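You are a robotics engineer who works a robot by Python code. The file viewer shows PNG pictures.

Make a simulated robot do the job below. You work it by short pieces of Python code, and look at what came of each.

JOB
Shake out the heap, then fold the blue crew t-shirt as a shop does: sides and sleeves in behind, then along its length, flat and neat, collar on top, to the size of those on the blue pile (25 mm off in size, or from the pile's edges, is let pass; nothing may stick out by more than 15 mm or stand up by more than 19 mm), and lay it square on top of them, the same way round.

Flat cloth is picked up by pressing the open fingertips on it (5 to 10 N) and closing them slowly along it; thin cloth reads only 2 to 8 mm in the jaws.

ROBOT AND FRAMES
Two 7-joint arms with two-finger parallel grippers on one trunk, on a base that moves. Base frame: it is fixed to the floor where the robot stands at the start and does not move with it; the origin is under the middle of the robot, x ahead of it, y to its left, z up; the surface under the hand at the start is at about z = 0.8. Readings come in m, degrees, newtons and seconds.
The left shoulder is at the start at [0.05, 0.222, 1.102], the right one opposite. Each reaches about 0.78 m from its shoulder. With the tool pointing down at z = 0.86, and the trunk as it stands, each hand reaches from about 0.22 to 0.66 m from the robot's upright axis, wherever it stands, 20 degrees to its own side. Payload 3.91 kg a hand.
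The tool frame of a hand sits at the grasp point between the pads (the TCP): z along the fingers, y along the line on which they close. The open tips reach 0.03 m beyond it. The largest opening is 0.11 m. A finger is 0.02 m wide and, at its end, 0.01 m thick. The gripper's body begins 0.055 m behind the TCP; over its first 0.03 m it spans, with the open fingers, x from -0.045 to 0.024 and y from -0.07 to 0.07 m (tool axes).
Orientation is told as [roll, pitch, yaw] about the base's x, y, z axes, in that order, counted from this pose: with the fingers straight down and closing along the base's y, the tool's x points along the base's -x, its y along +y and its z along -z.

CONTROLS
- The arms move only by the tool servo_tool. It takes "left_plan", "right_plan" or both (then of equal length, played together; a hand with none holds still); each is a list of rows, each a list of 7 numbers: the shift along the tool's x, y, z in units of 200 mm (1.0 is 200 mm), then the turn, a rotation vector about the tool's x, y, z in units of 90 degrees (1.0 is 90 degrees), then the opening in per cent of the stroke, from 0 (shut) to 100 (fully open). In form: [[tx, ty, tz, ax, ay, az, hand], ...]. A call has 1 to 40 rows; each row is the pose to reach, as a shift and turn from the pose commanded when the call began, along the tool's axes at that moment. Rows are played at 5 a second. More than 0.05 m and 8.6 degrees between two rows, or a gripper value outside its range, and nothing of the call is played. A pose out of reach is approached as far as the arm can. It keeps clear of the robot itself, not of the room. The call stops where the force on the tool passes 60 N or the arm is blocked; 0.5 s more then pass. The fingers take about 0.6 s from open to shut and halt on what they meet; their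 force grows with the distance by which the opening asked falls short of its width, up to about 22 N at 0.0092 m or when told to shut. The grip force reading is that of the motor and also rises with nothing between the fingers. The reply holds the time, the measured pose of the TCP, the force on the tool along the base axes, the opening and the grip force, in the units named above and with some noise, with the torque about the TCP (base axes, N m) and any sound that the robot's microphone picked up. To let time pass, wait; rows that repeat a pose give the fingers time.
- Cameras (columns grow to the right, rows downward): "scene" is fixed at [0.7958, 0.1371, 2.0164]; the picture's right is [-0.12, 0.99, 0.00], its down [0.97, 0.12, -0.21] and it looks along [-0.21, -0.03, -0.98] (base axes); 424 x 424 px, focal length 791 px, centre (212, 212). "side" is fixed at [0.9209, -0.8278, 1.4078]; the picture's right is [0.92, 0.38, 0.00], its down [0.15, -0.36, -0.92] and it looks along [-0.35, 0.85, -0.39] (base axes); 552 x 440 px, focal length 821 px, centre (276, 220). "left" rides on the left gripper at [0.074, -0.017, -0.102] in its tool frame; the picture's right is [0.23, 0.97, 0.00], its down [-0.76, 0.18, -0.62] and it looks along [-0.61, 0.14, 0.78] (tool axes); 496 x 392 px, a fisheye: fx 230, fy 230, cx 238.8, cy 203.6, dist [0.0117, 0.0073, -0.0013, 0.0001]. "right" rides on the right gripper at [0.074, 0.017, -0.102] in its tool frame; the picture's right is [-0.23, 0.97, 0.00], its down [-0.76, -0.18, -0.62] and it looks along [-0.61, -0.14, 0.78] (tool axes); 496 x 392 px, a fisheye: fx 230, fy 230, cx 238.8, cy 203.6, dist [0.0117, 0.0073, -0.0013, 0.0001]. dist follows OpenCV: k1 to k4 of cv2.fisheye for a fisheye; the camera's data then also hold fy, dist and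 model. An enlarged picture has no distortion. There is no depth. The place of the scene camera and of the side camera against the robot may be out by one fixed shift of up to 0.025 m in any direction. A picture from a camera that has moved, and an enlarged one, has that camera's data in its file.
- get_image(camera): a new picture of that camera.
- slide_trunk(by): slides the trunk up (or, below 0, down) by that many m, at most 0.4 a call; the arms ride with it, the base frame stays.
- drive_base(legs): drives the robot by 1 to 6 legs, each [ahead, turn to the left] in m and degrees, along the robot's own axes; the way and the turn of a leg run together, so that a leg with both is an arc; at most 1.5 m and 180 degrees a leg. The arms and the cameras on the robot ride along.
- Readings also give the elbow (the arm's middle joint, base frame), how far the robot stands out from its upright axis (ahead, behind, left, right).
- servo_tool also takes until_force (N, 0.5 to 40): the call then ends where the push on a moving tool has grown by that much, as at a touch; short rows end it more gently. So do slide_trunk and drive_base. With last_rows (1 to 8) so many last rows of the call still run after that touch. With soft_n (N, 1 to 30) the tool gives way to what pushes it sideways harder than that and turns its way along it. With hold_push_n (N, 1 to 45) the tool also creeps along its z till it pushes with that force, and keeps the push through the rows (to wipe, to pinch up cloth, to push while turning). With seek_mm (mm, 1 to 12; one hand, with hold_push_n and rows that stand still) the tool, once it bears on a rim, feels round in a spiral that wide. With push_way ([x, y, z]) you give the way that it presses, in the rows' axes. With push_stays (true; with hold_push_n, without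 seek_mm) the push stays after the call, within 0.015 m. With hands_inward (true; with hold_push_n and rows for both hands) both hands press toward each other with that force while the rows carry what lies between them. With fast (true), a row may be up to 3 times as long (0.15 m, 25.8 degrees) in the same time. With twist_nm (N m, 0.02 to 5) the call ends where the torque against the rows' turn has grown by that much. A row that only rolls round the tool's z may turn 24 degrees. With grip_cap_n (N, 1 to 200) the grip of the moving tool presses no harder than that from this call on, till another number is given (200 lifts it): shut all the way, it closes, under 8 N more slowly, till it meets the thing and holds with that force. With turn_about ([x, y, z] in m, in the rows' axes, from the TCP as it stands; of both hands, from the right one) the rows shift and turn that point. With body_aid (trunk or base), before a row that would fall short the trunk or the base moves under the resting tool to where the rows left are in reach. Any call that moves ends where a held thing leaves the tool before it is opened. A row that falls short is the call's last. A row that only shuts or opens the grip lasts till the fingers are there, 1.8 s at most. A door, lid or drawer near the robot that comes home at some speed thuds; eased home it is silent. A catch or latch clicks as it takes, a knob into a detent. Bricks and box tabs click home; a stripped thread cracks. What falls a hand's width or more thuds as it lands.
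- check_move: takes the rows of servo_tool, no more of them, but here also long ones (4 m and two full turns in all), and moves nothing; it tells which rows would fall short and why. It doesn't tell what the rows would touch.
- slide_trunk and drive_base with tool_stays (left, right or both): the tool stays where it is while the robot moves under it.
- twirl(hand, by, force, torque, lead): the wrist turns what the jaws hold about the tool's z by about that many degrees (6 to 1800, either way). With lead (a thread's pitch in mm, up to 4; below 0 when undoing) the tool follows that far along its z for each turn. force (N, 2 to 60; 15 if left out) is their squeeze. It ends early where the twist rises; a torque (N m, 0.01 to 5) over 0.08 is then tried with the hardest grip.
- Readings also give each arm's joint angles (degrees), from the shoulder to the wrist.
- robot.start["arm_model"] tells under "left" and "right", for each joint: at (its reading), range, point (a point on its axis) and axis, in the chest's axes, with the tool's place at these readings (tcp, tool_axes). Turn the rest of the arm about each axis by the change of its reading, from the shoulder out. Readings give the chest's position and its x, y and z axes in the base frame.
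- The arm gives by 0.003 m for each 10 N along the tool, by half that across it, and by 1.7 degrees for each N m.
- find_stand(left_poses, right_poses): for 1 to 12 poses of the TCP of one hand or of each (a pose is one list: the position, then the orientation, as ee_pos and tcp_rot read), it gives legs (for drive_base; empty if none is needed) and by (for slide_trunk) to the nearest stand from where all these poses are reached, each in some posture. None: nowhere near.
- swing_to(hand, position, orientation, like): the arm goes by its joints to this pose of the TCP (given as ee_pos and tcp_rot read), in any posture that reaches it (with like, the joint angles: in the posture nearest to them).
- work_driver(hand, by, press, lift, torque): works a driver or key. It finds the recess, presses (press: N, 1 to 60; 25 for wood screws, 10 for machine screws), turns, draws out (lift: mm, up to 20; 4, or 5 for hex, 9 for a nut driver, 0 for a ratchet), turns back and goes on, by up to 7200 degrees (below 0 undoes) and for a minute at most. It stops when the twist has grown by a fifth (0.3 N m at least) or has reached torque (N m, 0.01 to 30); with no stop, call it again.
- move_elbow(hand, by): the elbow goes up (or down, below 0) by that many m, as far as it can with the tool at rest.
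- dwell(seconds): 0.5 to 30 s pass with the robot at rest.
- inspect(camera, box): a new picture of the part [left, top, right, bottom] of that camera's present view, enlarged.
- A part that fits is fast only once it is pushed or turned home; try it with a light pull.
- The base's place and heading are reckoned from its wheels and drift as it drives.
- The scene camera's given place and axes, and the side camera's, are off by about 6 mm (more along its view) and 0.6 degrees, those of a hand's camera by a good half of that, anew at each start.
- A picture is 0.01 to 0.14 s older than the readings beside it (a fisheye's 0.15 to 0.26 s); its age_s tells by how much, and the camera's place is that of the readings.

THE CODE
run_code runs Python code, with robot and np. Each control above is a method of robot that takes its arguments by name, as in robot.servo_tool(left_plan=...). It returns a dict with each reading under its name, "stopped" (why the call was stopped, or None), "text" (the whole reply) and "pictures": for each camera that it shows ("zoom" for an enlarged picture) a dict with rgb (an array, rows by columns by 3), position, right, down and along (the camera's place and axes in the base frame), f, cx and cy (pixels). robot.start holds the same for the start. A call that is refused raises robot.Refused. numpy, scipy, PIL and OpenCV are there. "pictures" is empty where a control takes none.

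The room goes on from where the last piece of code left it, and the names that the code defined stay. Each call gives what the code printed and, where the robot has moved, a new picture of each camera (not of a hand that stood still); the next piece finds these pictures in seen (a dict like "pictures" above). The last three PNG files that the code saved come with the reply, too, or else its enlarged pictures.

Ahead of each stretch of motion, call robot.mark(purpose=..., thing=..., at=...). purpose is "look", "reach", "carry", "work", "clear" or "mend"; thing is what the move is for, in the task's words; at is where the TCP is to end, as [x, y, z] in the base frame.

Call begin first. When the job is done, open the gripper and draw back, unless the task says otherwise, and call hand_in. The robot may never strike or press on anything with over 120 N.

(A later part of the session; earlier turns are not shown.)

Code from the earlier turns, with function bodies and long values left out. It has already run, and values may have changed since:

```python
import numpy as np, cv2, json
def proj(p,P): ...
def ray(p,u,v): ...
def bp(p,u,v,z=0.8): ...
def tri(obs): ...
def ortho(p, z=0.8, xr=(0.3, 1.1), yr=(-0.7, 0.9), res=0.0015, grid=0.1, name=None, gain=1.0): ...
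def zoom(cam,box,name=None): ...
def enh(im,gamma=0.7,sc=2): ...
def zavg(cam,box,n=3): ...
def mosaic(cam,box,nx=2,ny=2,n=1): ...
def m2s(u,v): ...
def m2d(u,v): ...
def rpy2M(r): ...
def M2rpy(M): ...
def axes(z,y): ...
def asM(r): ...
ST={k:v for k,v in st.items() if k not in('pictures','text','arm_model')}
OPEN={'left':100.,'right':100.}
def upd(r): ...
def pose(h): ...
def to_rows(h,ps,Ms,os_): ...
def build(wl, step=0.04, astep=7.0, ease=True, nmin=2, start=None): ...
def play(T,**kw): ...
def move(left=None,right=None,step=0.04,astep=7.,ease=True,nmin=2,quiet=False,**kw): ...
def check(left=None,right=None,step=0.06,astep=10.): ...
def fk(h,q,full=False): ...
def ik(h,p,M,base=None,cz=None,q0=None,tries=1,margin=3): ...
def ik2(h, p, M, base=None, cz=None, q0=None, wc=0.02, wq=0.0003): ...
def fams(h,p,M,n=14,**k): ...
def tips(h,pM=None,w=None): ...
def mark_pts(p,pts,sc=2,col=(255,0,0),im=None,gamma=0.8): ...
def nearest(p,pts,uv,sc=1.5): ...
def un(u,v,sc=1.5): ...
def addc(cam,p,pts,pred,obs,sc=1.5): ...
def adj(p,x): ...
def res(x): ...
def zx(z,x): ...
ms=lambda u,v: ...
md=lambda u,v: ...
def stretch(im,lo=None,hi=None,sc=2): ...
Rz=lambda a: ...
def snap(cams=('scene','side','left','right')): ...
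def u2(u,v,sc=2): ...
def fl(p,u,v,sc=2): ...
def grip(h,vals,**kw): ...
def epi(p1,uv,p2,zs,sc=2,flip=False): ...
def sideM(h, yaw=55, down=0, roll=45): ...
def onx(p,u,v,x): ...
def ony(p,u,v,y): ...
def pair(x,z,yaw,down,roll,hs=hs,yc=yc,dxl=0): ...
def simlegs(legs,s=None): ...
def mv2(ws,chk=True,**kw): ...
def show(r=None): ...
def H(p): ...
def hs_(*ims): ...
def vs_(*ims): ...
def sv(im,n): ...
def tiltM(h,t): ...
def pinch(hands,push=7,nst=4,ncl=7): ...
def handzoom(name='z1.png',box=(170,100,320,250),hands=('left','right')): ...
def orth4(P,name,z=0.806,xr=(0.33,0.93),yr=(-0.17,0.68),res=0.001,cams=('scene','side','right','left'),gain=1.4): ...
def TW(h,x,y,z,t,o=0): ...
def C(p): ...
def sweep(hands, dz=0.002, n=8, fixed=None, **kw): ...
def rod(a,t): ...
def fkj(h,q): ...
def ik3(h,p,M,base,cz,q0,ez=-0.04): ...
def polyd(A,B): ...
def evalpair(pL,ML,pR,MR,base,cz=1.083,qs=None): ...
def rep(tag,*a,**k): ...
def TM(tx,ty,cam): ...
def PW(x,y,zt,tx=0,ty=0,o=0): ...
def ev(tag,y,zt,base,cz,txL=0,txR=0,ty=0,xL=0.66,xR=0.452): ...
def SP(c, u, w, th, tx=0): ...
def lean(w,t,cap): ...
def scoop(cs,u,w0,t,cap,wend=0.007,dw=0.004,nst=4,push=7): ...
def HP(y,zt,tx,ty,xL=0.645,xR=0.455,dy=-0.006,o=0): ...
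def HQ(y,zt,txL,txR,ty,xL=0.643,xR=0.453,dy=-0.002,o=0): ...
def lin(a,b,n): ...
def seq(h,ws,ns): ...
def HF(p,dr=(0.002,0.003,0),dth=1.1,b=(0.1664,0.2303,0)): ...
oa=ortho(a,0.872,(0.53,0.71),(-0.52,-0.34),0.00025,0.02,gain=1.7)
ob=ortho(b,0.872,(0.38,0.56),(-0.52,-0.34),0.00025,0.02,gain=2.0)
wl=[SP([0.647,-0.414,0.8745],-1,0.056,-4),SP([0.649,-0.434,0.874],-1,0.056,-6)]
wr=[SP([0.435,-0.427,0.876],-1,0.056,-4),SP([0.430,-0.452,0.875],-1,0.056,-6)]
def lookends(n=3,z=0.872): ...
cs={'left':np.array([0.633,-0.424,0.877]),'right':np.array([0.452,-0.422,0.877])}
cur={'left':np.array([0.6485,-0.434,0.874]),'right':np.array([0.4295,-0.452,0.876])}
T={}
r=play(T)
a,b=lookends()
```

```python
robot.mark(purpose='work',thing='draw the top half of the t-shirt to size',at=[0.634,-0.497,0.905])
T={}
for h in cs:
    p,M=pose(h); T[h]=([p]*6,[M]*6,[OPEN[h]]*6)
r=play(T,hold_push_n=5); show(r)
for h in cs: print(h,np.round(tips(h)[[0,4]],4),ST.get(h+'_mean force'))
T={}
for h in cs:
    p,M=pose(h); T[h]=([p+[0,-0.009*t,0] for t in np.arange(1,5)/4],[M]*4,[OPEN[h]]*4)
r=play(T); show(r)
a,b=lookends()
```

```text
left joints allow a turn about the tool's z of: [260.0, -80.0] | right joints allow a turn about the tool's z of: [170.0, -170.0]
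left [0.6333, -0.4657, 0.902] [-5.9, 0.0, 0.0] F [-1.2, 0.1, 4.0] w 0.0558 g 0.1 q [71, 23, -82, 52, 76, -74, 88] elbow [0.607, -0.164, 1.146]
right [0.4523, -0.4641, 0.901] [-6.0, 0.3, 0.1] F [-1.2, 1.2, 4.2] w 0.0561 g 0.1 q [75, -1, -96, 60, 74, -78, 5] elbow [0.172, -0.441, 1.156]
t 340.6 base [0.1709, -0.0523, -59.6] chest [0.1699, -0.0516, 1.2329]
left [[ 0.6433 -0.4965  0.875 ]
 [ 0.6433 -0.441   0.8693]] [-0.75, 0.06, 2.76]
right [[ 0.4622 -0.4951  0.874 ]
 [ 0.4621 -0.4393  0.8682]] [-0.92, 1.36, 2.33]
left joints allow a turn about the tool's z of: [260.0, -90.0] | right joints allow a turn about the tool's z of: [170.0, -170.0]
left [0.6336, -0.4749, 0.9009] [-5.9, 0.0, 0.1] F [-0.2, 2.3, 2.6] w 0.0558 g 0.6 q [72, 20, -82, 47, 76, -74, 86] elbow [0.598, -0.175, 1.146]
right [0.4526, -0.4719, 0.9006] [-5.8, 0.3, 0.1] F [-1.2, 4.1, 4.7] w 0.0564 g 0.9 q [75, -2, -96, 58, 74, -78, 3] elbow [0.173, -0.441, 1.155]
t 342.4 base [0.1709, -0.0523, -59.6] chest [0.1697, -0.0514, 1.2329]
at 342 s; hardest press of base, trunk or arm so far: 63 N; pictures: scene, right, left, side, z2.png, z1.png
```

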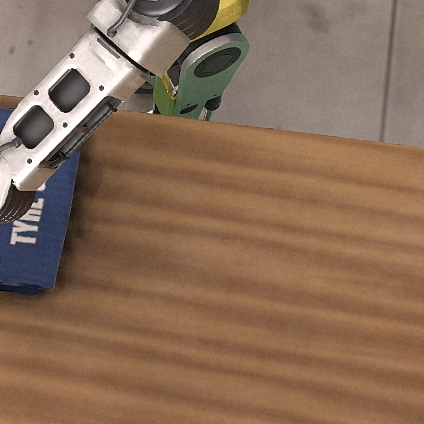

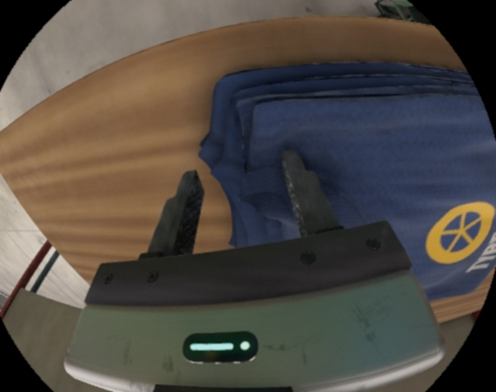

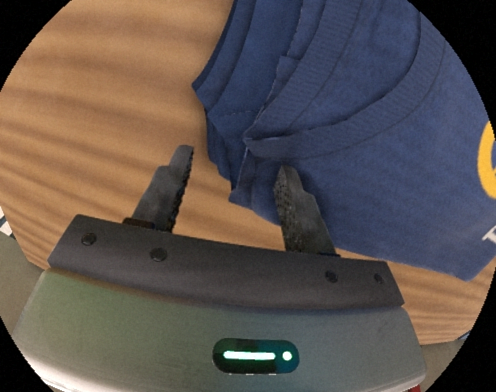

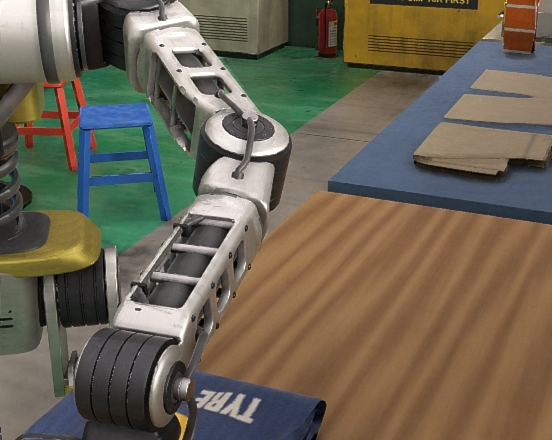

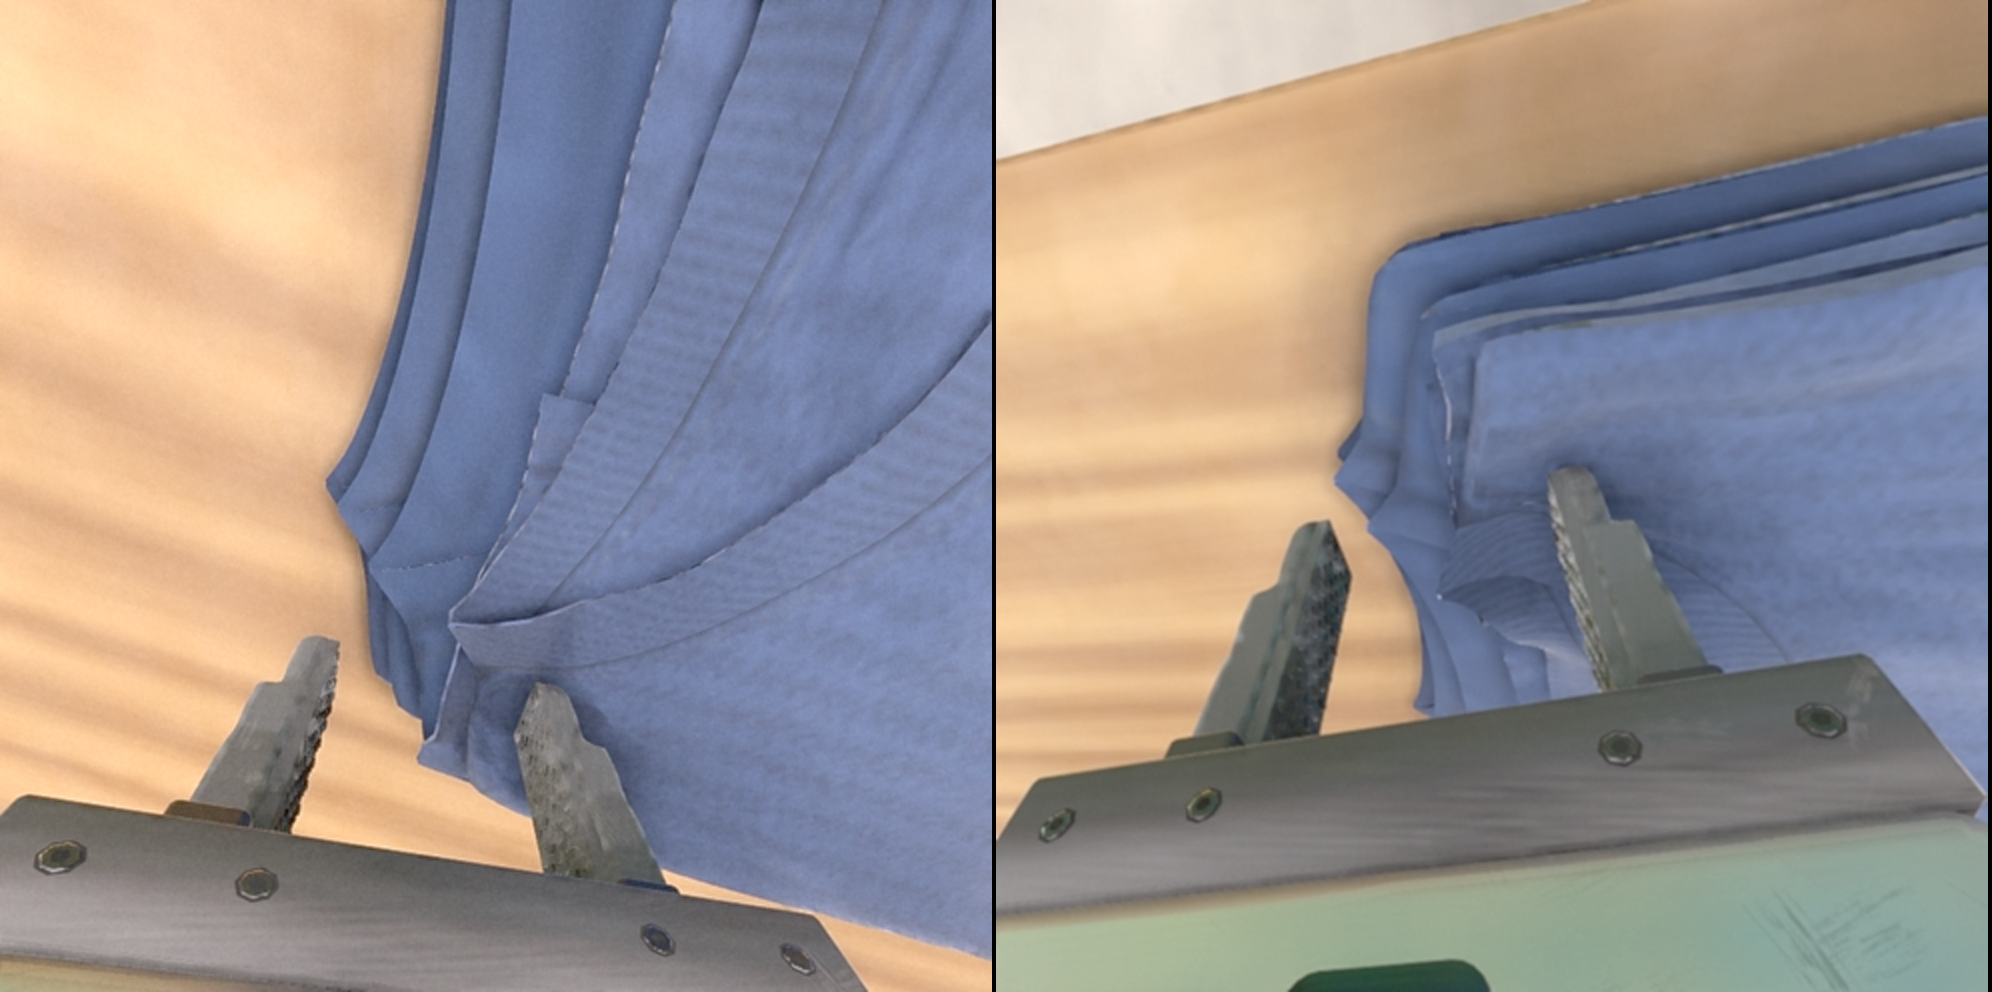

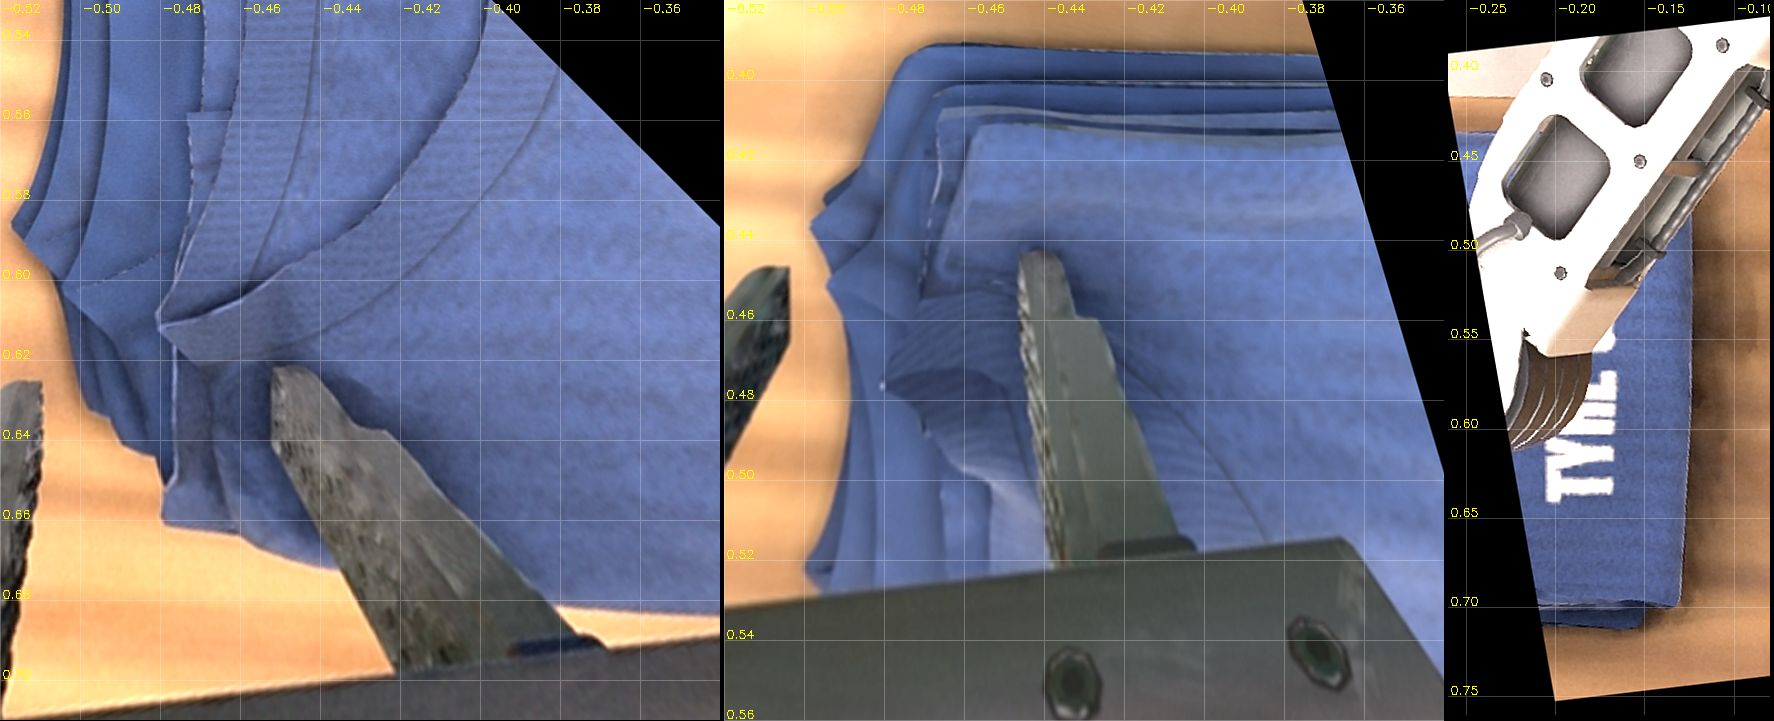

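```python
T={}
for h in cs:
    p,M=pose(h); ts=np.r_[0,0,0,np.arange(1,11)/10]; T[h]=([p+[0,-0.016*t,0] for t in ts],[M]*len(ts),[OPEN[h]]*len(ts))
r=play(T,hold_push_n=8); show(r)
for h in cs: print(h,np.round(tips(h)[[0,4]],4))
a,b=lookends()
```

```text
left joints allow a turn about the tool's z of: [250.0, -90.0] | right joints allow a turn about the tool's z of: [180.0, -170.0]
left [0.6333, -0.4903, 0.8988] [-5.8, -0.2, 0.0] F [0.5, 4.9, 5.5] w 0.0564 g 1.5 q [72, 15, -81, 38, 77, -73, 82] elbow [0.578, -0.195, 1.146]
right [0.4525, -0.4862, 0.8997] [-5.5, 0.0, 0.2] F [-1.1, 5.5, 6.1] w 0.0568 g 1.7 q [75, -2, -95, 54, 75, -77, -1] elbow [0.173, -0.44, 1.154]
t 345.4 base [0.1709, -0.0523, -59.6] chest [0.1695, -0.0508, 1.2328]
left [[ 0.6434 -0.5214  0.8718]
 [ 0.6434 -0.4653  0.8661]]
right [[ 0.4626 -0.5173  0.8726]
 [ 0.4624 -0.4608  0.8671]]
at 346 s; hardest press of base, trunk or arm so far: 63 N; pictures: scene, right, left, side, z2.png, z1.png
```

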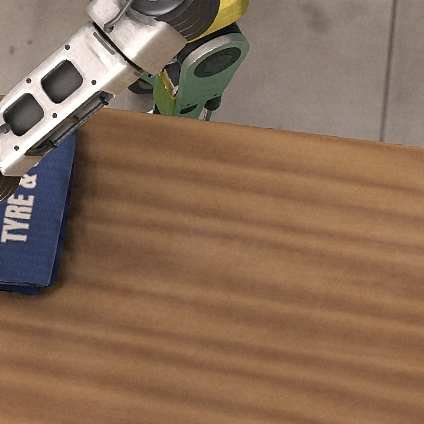

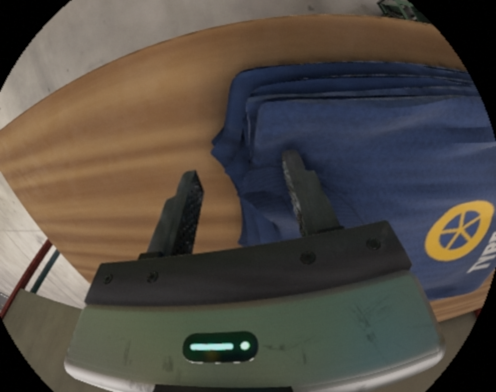

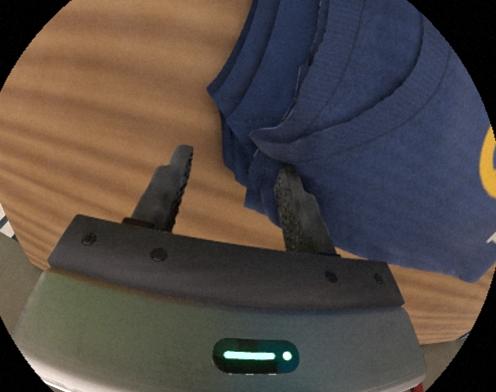

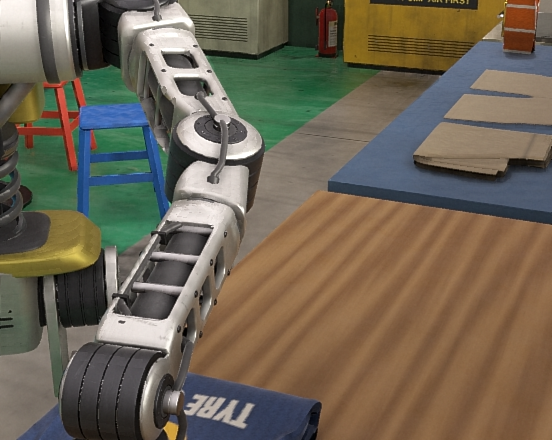

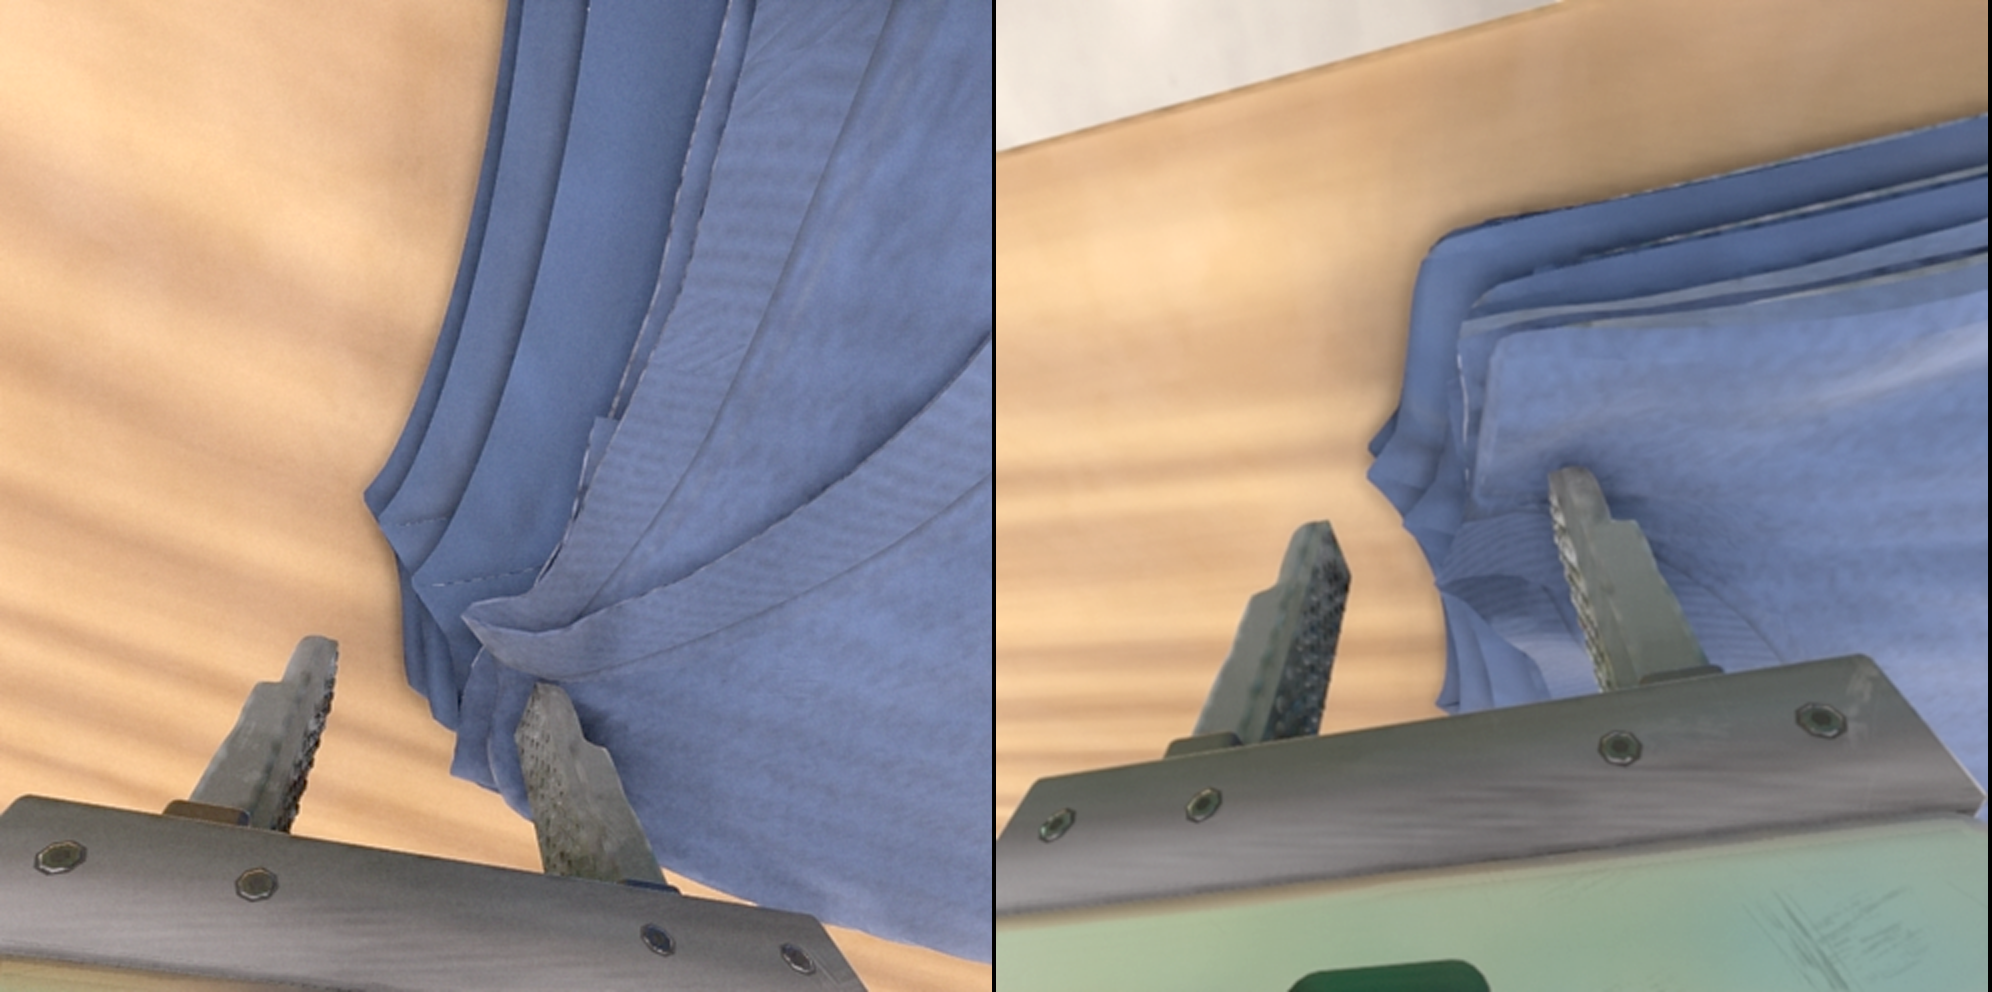

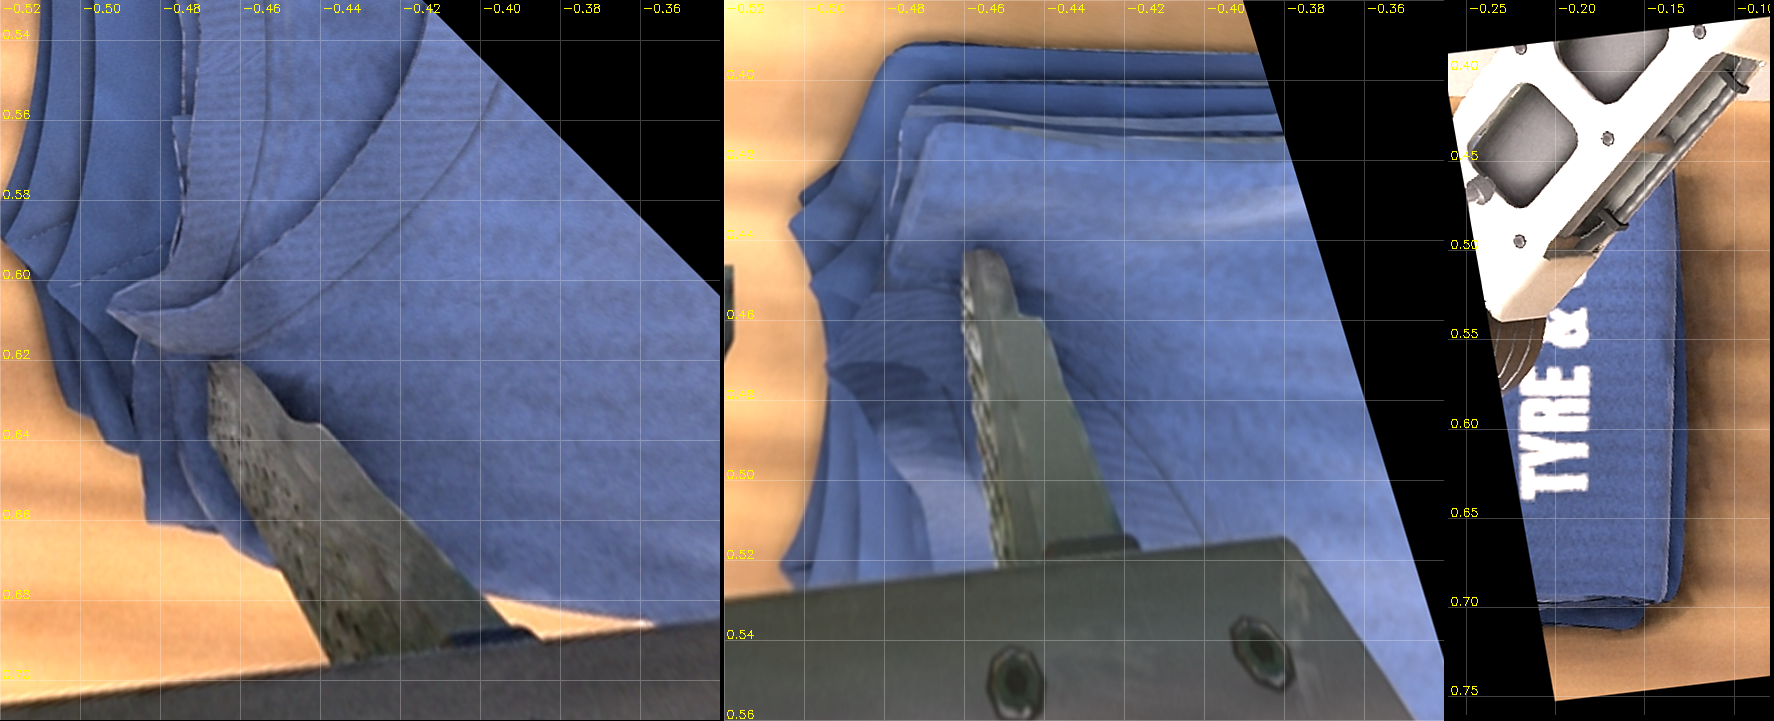

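```python
robot.mark(purpose='clear',thing='folded t-shirt',at=[0.64,-0.475,0.97])
pl,Ml=pose('left'); pr,Mr=pose('right')
r=move(left=[(pl+[0,0.001,0.02],Ml,None),(np.array([0.645,-0.478,0.965]),Ml,None)],right=[(pr+[0,0.001,0.02],Mr,None),(np.array([0.455,-0.478,0.965]),Mr,None)],step=0.02)
P=snap()
a=zavg('left',[130,0,400,270],4); b=zavg('right',[150,30,420,300],4)
sv(hs_(enh(a['rgb']*1.4),enh(b['rgb']*1.6)),'z2.png')
oa=ortho(a,0.872,(0.50,0.72),(-0.53,-0.30),0.0003,0.02,gain=1.7); ob=ortho(b,0.872,(0.38,0.60),(-0.53,-0.30),0.0003,0.02,gain=2.0)
zc=C(zavg('scene',[0,80,240,320],3))
sv(hs_(np.array(oa),np.array(ob),np.array(ortho(zc,0.872,(0.36,0.76),(-0.26,-0.08),0.00056,0.05,gain=1.6))),'z1.png')
```

```text
left joints allow a turn about the tool's z of: [260.0, -80.0] | right joints allow a turn about the tool's z of: [170.0, -170.0]
left [0.6451, -0.4791, 0.9614] [-6.3, -0.1, 0.0] F [-2.5, -1.3, 0.9] w 0.0558 g 0.2 q [77, 22, -79, 50, 77, -80, 87] elbow [0.609, -0.173, 1.171]
right [0.4542, -0.4805, 0.9622] [-6.3, 0.1, 0.1] F [-1.3, 0.2, -0.4] w 0.0561 g 0.0 q [81, 0, -92, 62, 76, -84, 3] elbow [0.168, -0.452, 1.184]
t 347.1 base [0.1708, -0.0523, -59.6] chest [0.1701, -0.0521, 1.2328]
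at 347 s; hardest press of base, trunk or arm so far: 63 N; pictures: scene, right, left, side, z2.png, z1.png
```

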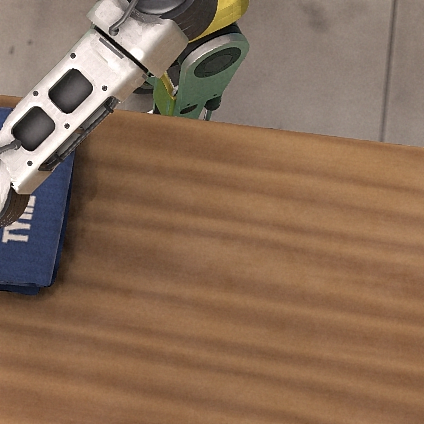

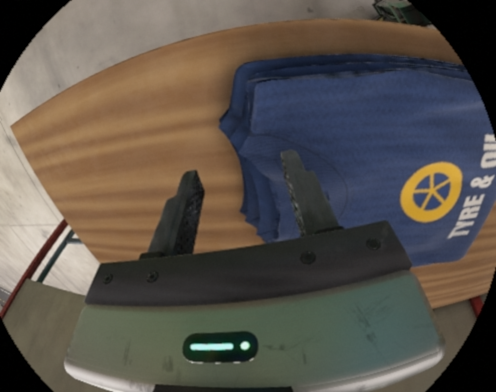

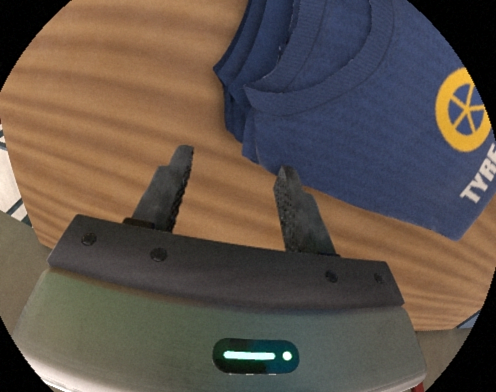

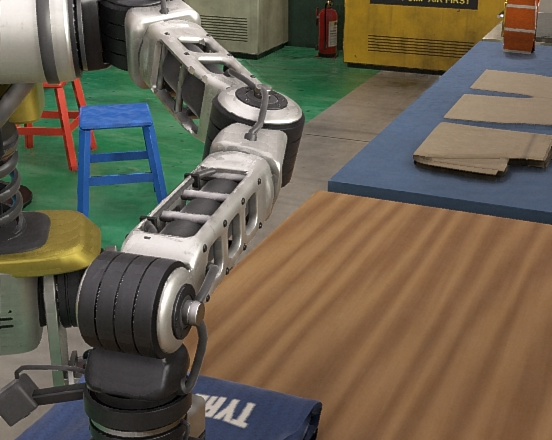

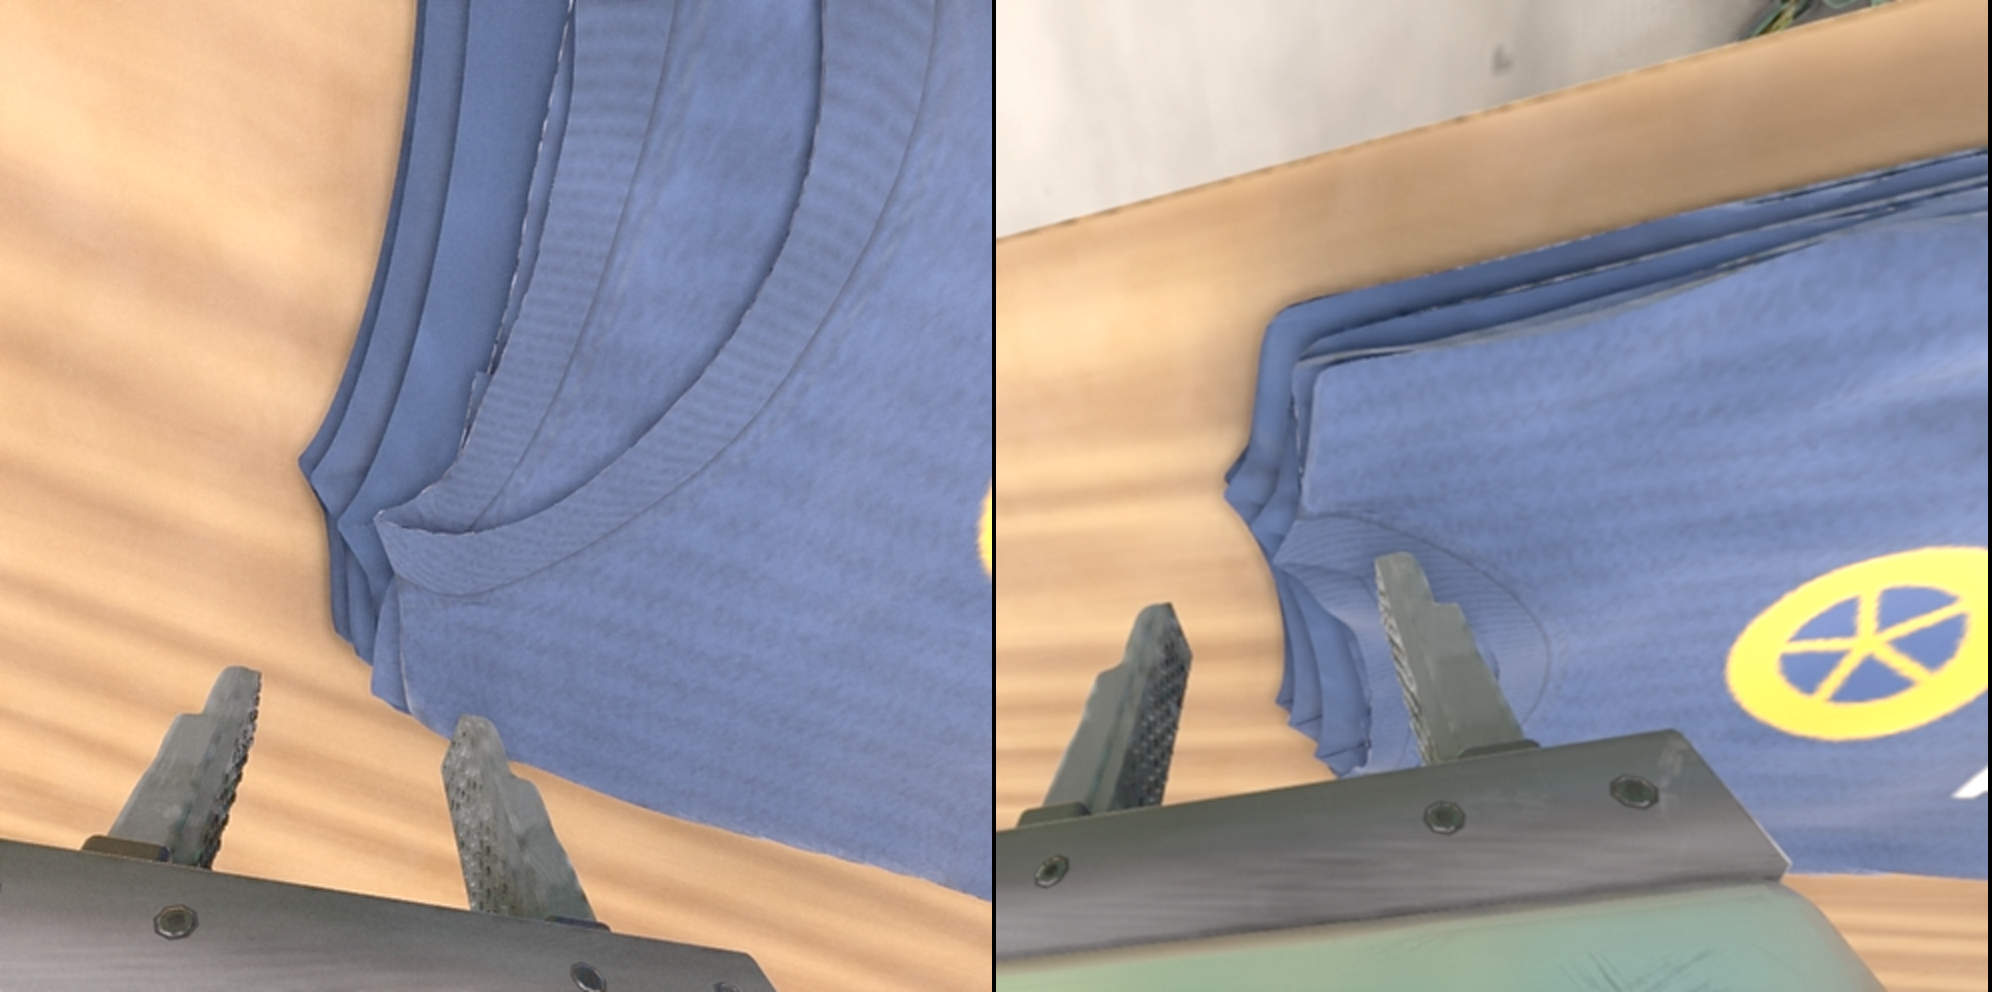

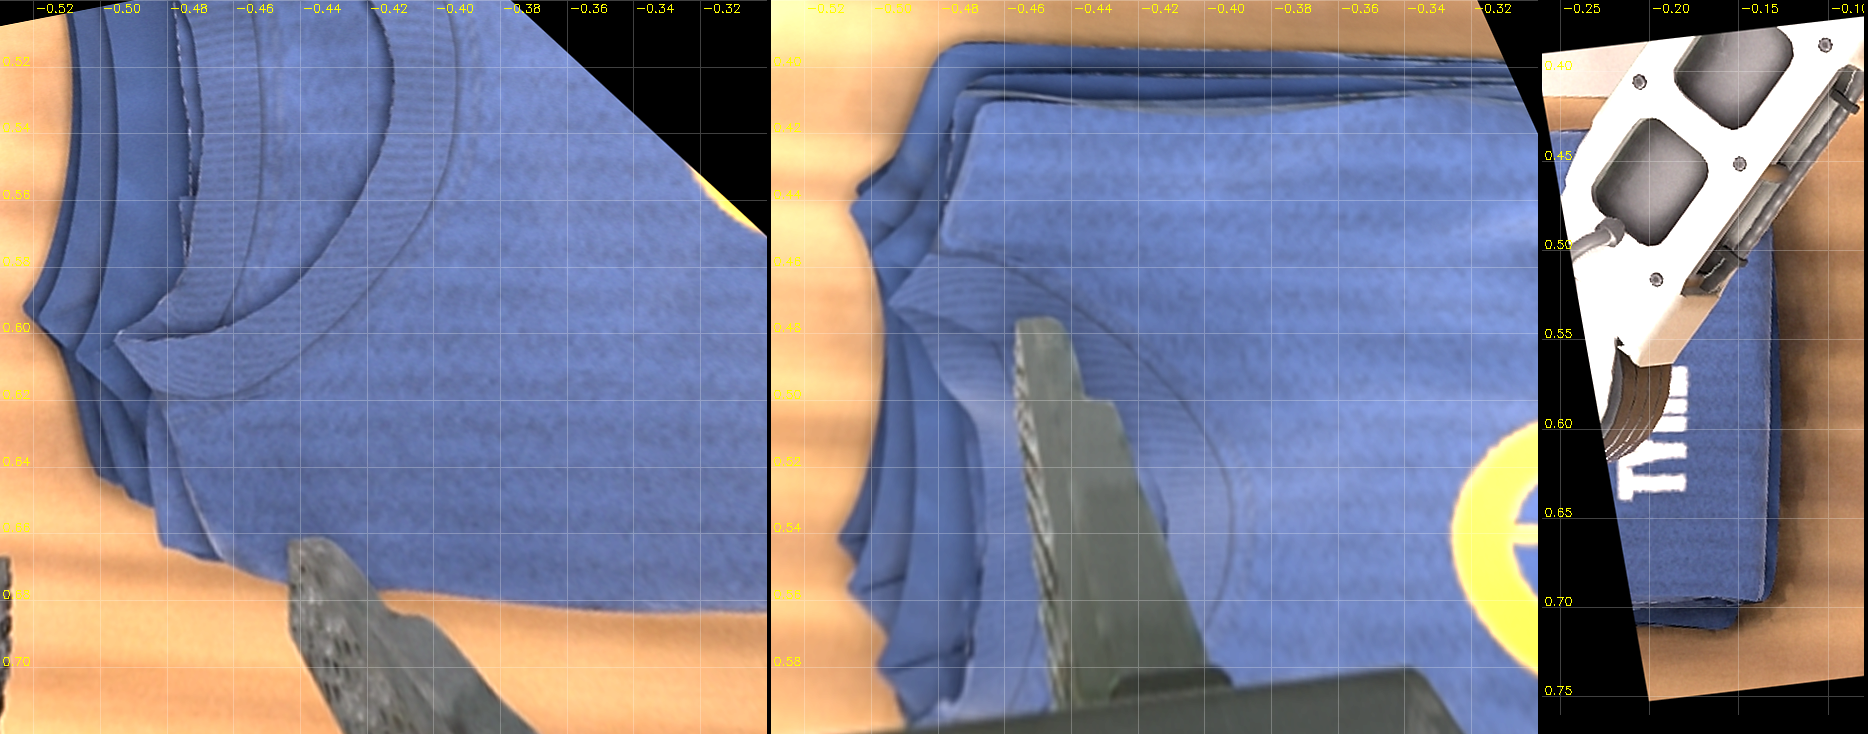

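```python
cs={'left':np.array([0.640,-0.432,0.873]),'right':np.array([0.446,-0.434,0.873])}
robot.mark(purpose='work',thing='draw the top half of the t-shirt to size',at=SP(cs['left']+[0,-0.034,-0.005],-1,0.056,-6)[0].tolist())
r=move(**{h:[SP(c+[0,0,0.02],-1,0.056,-6),SP(c,-1,0.056,-6)] for h,c in cs.items()},step=0.02,quiet=True)
def drag(d,push,nst,n):
    T={}
    for h in d:
        p,M=pose(h); ts=np.r_[[0]*nst,np.arange(1,n+1)/n]; T[h]=([p+np.array(d[h])*t for t in ts],[M]*len(ts),[OPEN[h]]*len(ts))
    r=play(T,hold_push_n=push); show(r)
    for h in d: print(h,np.round(tips(h)[4],4))
drag({'left':[0.001,-0.017,0],'right':[-0.001,-0.017,0]},6,5,10)
a,b=lookends()
```

```text
left joints allow a turn about the tool's z of: [250.0, -90.0] | right joints allow a turn about the tool's z of: [200.0, -170.0]
left [0.6408, -0.4725, 0.9006] [-5.4, -0.1, 0.1] F [-0.9, 3.8, 4.7] w 0.0561 g 1.0 q [71, 20, -79, 45, 75, -75, 85] elbow [0.596, -0.175, 1.143]
right [0.4459, -0.4742, 0.9005] [-5.7, 0.0, 0.2] F [0.5, 4.8, 4.9] w 0.0564 g 1.7 q [75, 0, -95, 60, 74, -78, 3] elbow [0.165, -0.445, 1.154]
t 352.3 base [0.1709, -0.0523, -59.6] chest [0.1696, -0.0513, 1.2338]
left [ 0.6508 -0.4474  0.8681]
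right [ 0.4558 -0.4491  0.8678]
at 352 s; hardest press of base, trunk or arm so far: 63 N; pictures: scene, right, left, side, z2.png, z1.png
```

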